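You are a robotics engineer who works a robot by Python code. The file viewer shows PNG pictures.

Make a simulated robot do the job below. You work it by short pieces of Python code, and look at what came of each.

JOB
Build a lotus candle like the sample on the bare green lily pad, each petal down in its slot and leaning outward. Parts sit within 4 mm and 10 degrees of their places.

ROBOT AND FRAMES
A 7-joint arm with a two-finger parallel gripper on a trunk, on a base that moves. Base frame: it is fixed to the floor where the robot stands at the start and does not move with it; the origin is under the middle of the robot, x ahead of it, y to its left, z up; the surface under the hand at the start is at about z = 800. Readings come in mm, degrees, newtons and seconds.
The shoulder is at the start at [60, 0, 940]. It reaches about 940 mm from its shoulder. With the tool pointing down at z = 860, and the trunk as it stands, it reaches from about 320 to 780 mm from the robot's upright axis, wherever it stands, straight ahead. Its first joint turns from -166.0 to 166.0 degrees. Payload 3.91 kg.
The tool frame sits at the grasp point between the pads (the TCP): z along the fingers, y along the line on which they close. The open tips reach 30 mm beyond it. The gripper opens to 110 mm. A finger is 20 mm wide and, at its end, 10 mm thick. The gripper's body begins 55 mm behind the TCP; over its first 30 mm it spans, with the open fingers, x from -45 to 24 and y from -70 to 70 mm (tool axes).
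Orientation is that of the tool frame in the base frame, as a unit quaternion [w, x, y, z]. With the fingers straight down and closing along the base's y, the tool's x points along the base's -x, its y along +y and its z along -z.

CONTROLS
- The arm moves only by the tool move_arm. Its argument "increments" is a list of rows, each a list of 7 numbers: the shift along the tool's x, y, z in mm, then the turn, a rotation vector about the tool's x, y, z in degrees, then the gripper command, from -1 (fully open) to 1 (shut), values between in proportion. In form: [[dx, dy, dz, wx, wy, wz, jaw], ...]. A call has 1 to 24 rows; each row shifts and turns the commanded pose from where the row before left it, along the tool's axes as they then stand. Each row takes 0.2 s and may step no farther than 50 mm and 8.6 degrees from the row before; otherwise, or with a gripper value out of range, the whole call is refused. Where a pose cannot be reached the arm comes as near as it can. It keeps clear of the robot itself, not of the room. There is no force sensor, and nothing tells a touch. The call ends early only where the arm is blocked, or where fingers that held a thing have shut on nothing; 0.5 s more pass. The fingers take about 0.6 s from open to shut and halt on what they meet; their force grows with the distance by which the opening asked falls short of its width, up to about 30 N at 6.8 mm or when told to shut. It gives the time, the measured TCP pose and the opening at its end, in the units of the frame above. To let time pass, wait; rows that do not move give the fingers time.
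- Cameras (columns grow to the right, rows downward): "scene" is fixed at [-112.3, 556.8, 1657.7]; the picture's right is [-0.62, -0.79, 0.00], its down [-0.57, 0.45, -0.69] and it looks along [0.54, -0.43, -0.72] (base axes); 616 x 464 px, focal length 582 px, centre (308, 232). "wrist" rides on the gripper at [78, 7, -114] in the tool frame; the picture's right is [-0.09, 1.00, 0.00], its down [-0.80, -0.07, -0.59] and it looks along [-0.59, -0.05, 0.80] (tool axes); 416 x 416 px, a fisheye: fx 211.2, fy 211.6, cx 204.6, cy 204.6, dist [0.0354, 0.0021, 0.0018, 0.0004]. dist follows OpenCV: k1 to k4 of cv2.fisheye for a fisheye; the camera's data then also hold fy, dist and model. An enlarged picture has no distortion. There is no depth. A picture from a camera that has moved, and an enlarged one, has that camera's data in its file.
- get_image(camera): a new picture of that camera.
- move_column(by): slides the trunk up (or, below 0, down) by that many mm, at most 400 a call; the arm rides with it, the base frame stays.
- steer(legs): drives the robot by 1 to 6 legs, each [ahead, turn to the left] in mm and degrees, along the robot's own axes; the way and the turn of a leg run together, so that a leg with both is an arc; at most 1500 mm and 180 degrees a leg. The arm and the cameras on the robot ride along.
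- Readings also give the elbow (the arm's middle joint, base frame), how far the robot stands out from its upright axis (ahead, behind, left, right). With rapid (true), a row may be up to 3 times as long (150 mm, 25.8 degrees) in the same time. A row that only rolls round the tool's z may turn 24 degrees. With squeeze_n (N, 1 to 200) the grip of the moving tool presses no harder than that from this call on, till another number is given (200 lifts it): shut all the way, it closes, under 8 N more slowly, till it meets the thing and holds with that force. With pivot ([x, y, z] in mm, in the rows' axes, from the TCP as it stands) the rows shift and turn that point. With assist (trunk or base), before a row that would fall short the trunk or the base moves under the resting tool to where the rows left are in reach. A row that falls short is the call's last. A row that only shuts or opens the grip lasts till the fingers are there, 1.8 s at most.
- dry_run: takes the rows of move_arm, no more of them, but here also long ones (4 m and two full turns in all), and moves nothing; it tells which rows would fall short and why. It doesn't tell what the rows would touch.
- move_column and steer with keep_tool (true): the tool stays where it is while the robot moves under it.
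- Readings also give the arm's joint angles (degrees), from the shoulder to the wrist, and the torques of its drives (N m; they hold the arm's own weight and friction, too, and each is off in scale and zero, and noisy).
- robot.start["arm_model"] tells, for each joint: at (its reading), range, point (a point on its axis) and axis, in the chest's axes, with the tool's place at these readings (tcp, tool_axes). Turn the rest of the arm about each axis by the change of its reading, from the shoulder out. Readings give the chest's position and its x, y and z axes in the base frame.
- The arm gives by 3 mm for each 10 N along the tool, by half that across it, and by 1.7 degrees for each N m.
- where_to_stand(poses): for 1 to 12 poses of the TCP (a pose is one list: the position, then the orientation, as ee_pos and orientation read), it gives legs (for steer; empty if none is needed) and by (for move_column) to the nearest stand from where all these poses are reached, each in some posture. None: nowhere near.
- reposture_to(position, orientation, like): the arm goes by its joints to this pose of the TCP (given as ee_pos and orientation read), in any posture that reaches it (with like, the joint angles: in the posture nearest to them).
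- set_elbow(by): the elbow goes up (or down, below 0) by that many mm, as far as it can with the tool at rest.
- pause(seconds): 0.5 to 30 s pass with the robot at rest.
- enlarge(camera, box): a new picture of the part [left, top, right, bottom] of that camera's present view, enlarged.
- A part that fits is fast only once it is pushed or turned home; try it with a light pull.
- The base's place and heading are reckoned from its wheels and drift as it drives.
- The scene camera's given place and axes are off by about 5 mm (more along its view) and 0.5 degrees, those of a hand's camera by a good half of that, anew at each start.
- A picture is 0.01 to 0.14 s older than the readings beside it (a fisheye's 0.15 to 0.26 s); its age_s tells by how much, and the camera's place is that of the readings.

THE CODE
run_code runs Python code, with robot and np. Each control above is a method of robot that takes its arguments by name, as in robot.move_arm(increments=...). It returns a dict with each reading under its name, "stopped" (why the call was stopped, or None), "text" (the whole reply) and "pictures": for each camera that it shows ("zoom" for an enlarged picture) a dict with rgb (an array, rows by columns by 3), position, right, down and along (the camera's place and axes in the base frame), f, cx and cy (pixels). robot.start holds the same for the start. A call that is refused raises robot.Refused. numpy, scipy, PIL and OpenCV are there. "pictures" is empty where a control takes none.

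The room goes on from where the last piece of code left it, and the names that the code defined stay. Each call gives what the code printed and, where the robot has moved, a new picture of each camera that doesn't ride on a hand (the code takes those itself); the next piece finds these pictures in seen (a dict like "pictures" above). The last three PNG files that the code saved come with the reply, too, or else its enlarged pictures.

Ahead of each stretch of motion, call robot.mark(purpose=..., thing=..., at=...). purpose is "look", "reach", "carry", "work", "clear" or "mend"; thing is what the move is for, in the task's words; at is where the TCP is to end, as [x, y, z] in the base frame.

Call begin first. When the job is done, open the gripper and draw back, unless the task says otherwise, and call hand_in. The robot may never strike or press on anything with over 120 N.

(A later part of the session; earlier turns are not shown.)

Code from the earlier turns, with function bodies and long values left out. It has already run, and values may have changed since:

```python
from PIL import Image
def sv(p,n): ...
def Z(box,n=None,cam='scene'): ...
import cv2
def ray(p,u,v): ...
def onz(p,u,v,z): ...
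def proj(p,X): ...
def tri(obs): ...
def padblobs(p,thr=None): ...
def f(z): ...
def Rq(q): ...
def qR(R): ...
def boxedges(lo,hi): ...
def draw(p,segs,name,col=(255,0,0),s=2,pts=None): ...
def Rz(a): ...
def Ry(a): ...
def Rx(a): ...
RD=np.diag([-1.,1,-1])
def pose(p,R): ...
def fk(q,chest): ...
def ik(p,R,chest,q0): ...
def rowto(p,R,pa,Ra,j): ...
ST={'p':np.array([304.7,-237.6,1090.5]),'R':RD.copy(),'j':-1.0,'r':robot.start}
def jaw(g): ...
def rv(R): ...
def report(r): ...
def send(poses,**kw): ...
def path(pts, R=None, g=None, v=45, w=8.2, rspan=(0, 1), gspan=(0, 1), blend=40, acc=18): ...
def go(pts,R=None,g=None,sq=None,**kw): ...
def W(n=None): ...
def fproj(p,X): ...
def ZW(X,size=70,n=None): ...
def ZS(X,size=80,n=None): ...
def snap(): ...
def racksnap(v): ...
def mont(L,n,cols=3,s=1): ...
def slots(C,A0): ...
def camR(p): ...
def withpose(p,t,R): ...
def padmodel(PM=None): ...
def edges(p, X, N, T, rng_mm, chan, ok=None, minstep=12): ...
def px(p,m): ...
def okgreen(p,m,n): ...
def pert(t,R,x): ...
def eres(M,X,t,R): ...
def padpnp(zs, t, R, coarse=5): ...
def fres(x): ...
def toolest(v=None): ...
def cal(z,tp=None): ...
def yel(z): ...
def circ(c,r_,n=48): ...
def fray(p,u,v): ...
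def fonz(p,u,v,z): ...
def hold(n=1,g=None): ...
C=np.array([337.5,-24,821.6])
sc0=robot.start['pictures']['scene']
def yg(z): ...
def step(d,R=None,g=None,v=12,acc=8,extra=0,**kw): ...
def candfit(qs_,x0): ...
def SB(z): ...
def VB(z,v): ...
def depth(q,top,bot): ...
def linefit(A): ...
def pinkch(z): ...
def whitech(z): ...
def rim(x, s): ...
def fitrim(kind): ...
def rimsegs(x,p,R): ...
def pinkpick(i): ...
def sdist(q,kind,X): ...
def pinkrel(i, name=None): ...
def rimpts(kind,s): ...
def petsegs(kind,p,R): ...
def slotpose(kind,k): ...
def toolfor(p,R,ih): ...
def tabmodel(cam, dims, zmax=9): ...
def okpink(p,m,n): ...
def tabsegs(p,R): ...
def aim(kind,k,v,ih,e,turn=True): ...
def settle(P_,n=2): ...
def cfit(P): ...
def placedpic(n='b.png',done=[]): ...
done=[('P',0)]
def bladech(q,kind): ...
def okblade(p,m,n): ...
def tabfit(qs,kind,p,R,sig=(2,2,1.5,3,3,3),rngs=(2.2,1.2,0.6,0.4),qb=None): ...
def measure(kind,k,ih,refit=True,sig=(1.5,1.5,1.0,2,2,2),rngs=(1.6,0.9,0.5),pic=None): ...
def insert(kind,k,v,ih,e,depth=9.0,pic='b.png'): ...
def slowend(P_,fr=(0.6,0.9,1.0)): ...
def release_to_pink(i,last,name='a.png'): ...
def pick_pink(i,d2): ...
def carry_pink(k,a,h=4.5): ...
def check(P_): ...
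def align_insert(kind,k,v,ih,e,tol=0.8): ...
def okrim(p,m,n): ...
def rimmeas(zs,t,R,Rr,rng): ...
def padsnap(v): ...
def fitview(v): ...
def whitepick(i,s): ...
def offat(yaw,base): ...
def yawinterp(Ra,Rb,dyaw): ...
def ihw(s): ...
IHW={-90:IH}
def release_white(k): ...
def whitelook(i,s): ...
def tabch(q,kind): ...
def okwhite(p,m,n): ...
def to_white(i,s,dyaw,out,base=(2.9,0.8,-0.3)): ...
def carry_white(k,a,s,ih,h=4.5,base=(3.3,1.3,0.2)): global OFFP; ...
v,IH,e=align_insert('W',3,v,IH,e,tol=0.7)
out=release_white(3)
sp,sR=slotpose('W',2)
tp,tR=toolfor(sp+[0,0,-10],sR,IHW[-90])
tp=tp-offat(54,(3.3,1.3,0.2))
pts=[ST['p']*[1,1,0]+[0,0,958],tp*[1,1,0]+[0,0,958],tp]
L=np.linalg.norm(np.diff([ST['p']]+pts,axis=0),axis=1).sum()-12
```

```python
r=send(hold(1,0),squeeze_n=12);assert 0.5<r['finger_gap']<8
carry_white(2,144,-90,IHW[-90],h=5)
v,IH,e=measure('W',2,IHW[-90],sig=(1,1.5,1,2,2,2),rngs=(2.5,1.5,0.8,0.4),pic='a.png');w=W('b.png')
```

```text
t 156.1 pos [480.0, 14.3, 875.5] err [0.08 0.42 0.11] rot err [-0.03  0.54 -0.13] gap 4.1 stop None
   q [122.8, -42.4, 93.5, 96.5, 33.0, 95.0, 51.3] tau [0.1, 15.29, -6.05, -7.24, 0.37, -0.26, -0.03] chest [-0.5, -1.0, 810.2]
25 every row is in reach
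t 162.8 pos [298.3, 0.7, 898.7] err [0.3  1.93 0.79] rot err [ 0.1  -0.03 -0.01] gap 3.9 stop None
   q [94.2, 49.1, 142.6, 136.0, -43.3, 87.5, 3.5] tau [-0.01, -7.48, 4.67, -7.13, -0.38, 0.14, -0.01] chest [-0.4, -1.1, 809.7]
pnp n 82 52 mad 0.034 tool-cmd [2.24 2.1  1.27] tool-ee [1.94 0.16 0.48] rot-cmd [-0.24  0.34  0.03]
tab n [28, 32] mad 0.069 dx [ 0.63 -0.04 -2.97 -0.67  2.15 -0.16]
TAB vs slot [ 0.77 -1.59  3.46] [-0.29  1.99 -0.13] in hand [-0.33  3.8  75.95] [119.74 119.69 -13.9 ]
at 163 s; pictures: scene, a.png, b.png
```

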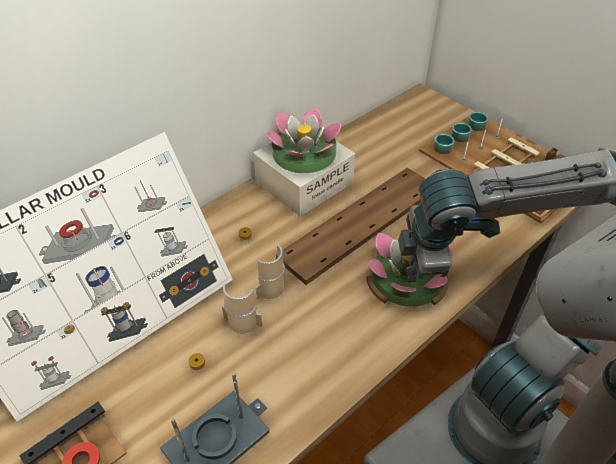

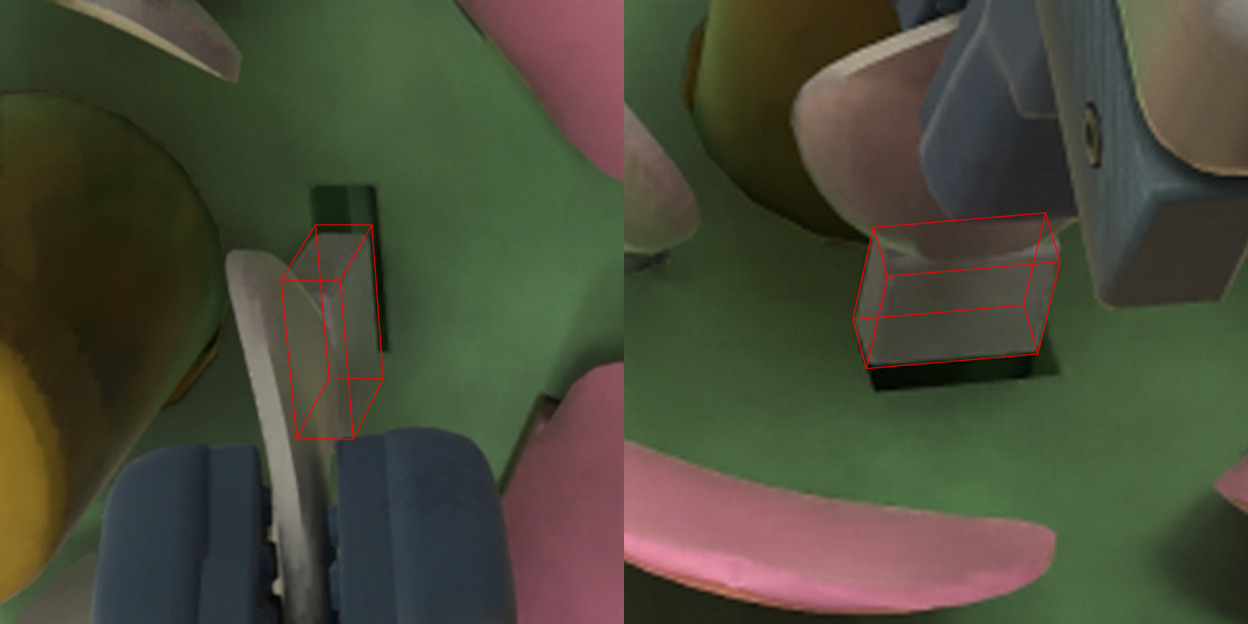

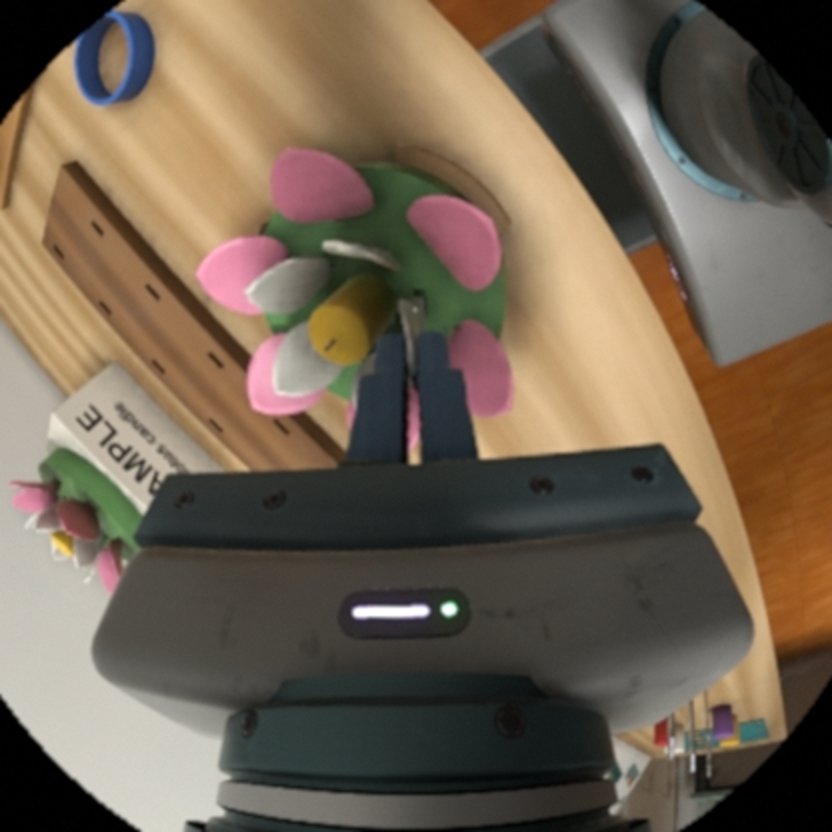

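```python
cp,cR=aim('W',2,v,IH,[0,0,2.5],False);r=send(settle(path([cp],cR,v=4,acc=4),3))
v,IH,e=measure('W',2,IHW[-90],sig=(1,1.5,1,2,2,2),rngs=(2.5,1.5,0.8,0.4),pic='a.png');print(r['elbow'])
```

```text
t 163.7 pos [298.5, -0.9, 897.9] err [0.68 2.1  0.95] rot err [ 0.1  -0.03 -0.01] gap 3.9 stop None
   q [94.4, 49.5, 142.5, 136.3, -43.5, 87.6, 3.4] tau [-0.28, -8.64, 4.42, -7.3, -0.32, 0.09, -0.06] chest [-0.4, -1.1, 809.7]
pnp n 78 51 mad 0.026 tool-cmd [1.63 1.69 0.58] tool-ee [ 0.96 -0.41 -0.36] rot-cmd [-0.23  0.31 -0.  ]
tab n [31, 31] mad 0.033 dx [-0.87 -0.11 -1.66 -0.79 -0.   -0.07]
TAB vs slot [0.45 0.45 2.72] [-0.44 -0.14 -0.07] in hand [-0.52  3.72 75.03] [118.55 118.35 -15.87]
[62.2, -270.1, 1079.5]
at 164 s; pictures: scene, a.png
```

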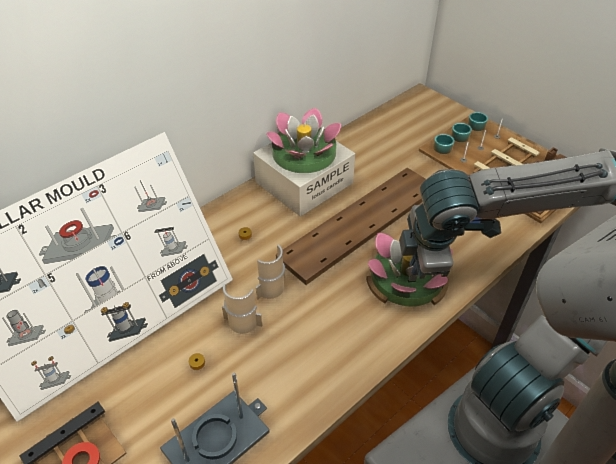

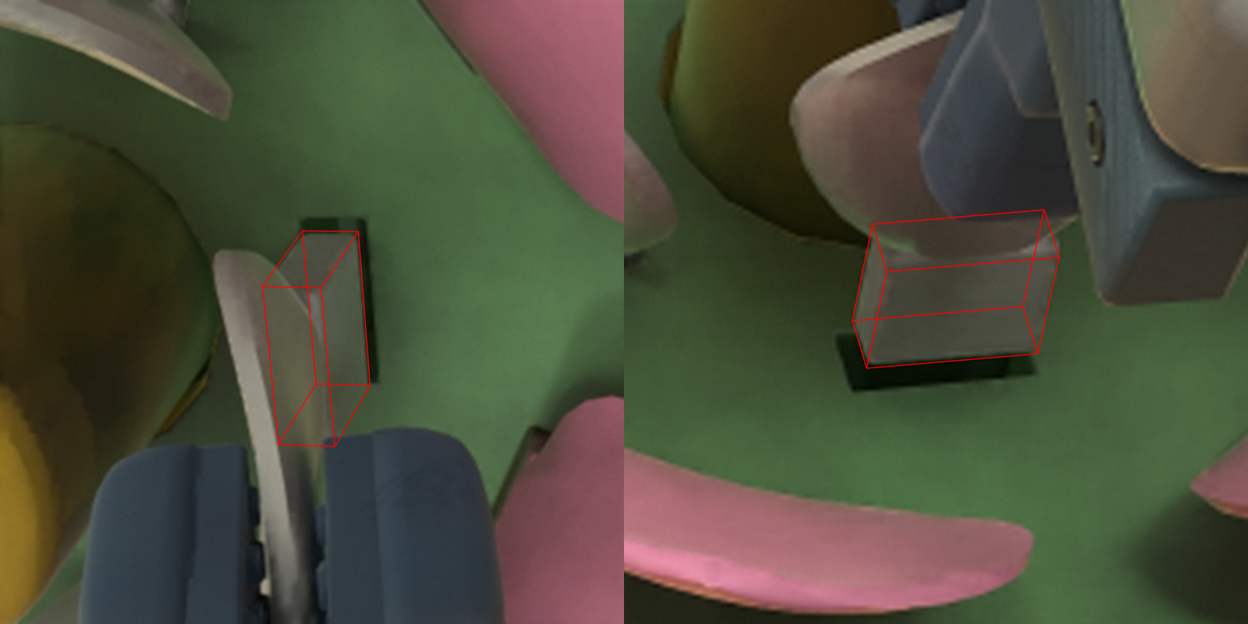

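```python
check(path([ST['p']-[0,0,13]],v=4))
v,IH,e=align_insert('W',2,v,IH,e,tol=0.7)
```

```text
4 every row is in reach
t 165.0 pos [298.7, -1.4, 885.5] err [0.26 1.45 0.57] rot err [ 0.1  -0.03 -0.01] gap 3.6 stop None
   q [94.2, 49.6, 141.1, 137.9, -44.6, 85.9, 4.1] tau [-0.76, -9.29, 4.15, -7.55, -0.46, -0.03, 0.0] chest [-0.5, -1.2, 809.7]
pnp n 44 54 mad 0.029 tool-cmd [2.78 1.42 2.04] tool-ee [ 2.52 -0.03  1.47] rot-cmd [-0.15  0.48 -0.03]
TAB vs slot [-0.87 -0.34 -7.9 ] [-0.42 -0.34 -0.1 ] in hand [-0.52  3.72 75.03] [118.55 118.35 -15.87]
at 165 s; pictures: scene, b.png
```

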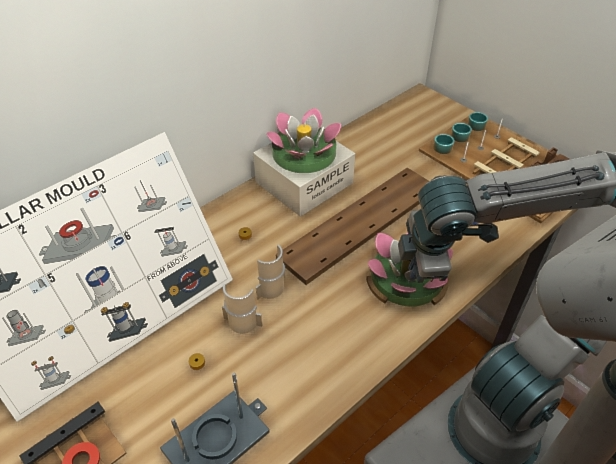

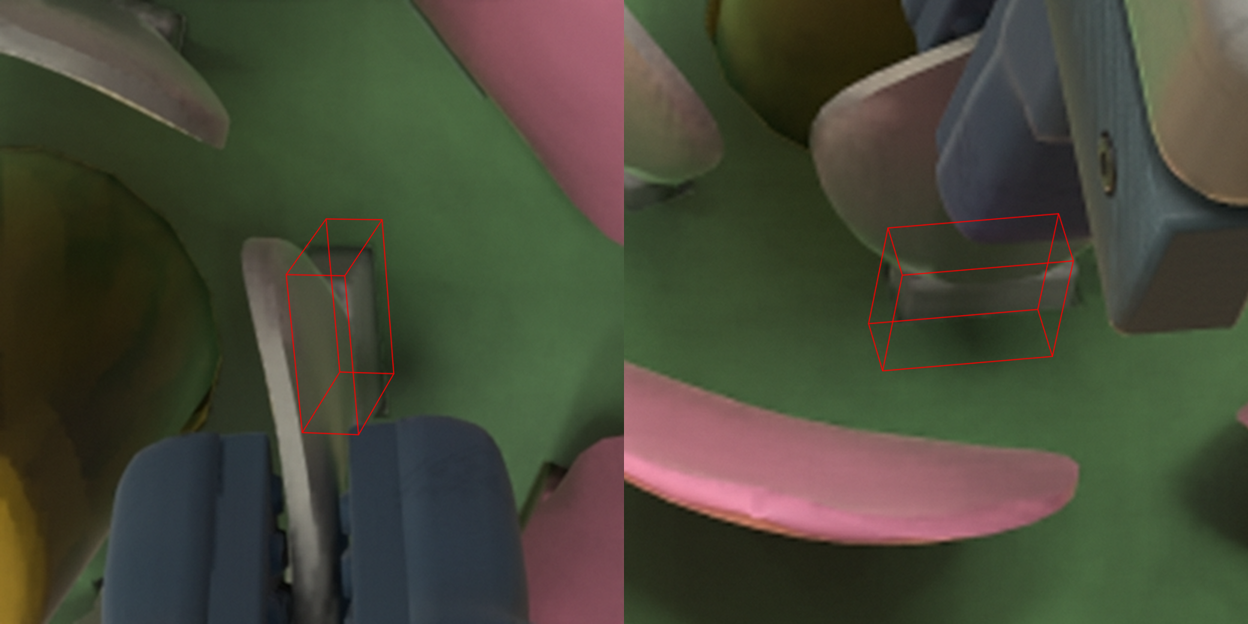

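```python
out=slotpose('W',2)[1]@[np.sin(np.radians(18)),0,np.cos(np.radians(18))]
pts=[ST['p']+out*60,[345,-110,1010]];Rend=Rz(58)@RD
check(path(pts,R=Rend,rspan=(0.2,1),blend=25,acc=12))
out=release_white(2)
robot.mark(purpose='clear',thing='lotus candle',at=[345,-110,1010])
r=send(settle(path(pts,R=Rend,g=110,rspan=(0.2,1),gspan=(0.35,0.95),blend=25,acc=12),2))
placedpic('a.png',done)
mont([ZS(C+[0,0,20],110),Z([250,95,360,177])],'b.png',2);w=W('c.png')
```

```text
8 every row is in reach
t 165.6 pos [299.0, -1.0, 885.8] err [0.56 1.85 0.87] rot err [ 0.04  0.07 -0.02] gap 14.4 stop None
   q [94.1, 49.6, 141.1, 137.9, -44.6, 85.9, 4.1] tau [-0.09, -7.97, 4.73, -7.31, -0.28, 0.16, -0.05] chest [-0.4, -1.1, 809.7]
t 167.8 pos [343.9, -109.8, 1009.8] err [-1.1  0.2 -0.2] rot err [ 0.4   0.22 -0.1 ] gap 109.7 stop None
   q [104.0, 41.4, 128.2, 104.3, -31.7, 102.1, -33.0] tau [-0.1, -8.75, 5.35, -6.32, -0.07, 0.1, -0.03] chest [-0.4, -1.1, 809.5]
at 168 s; pictures: scene, a.png, b.png, c.png
```

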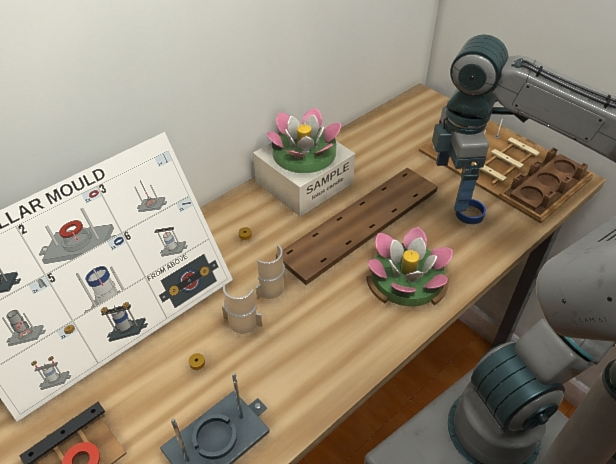

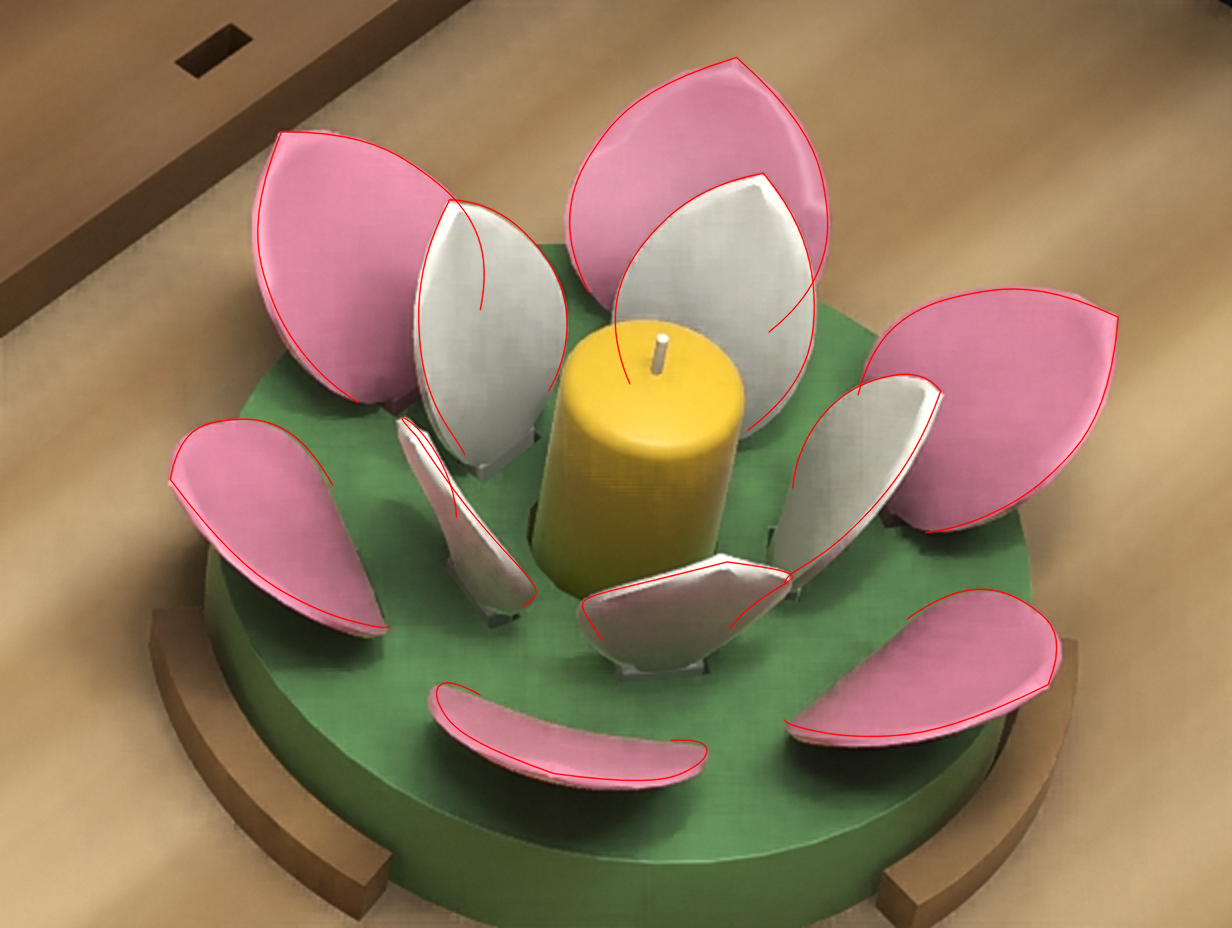

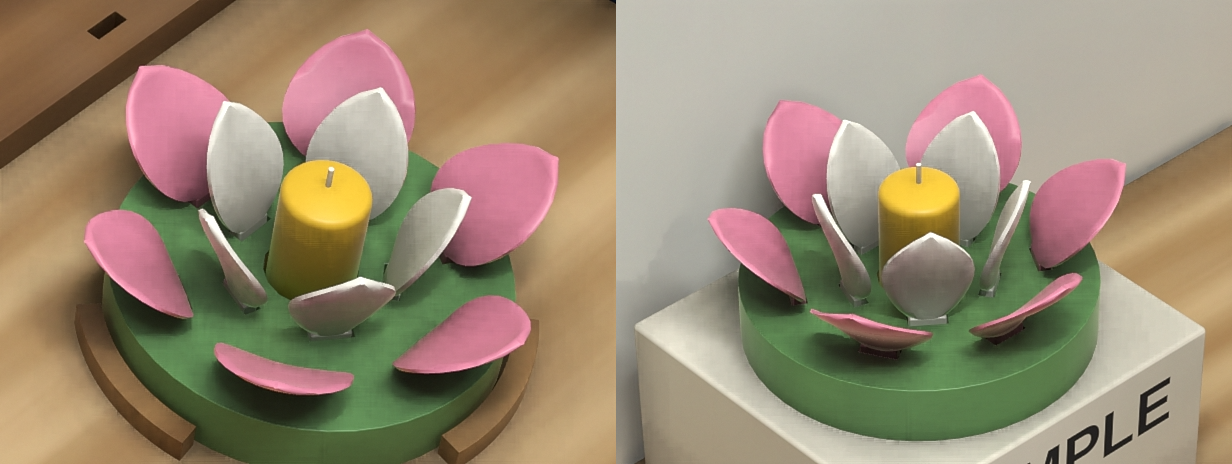

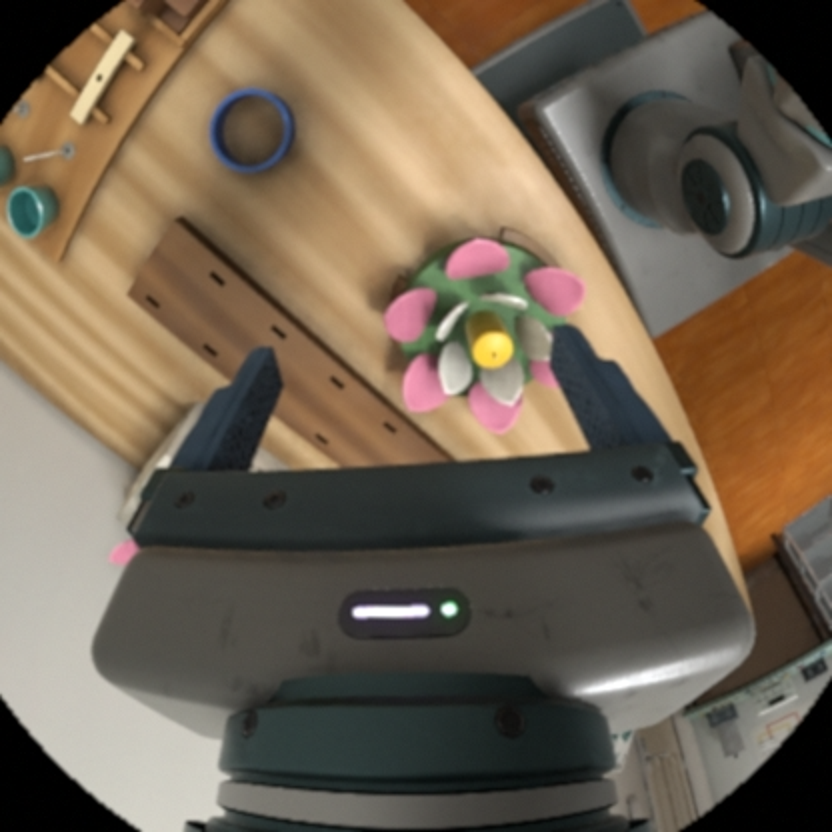

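```python
a=cv2.GaussianBlur(sc0['rgb'],(3,3),0).astype(float);b=cv2.GaussianBlur(robot.get_image(camera='scene')['pictures']['scene']['rgb'],(3,3),0).astype(float)
b*=np.median(a/(b+1e-3),axis=(0,1))
Image.fromarray(np.clip(np.abs(a-b).max(2)*4,0,255).astype(np.uint8)).resize((1232,928)).save('a.png')
```

```text
at 168 s; pictures: a.png
```

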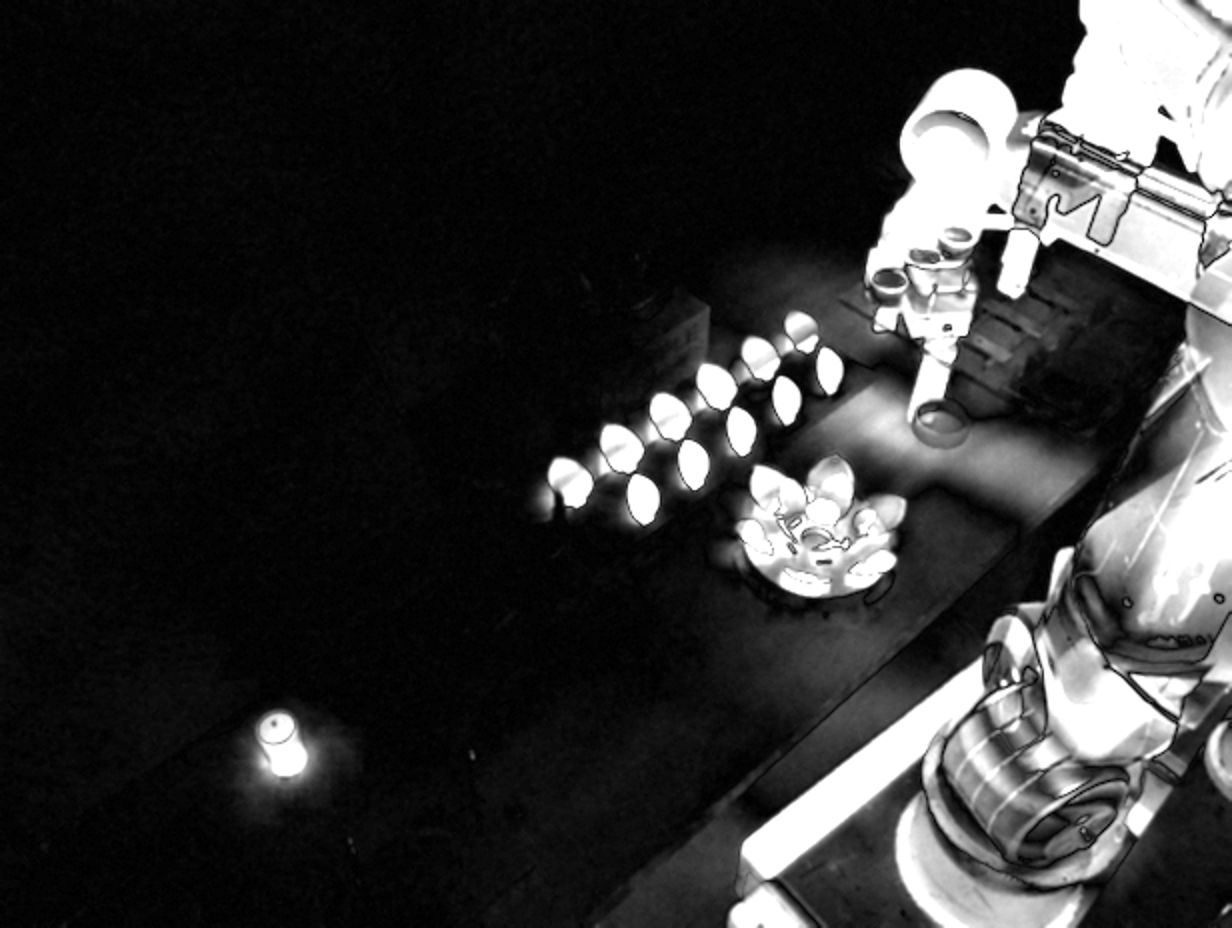

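Request:
hand_in()

```text
Handed in.
```

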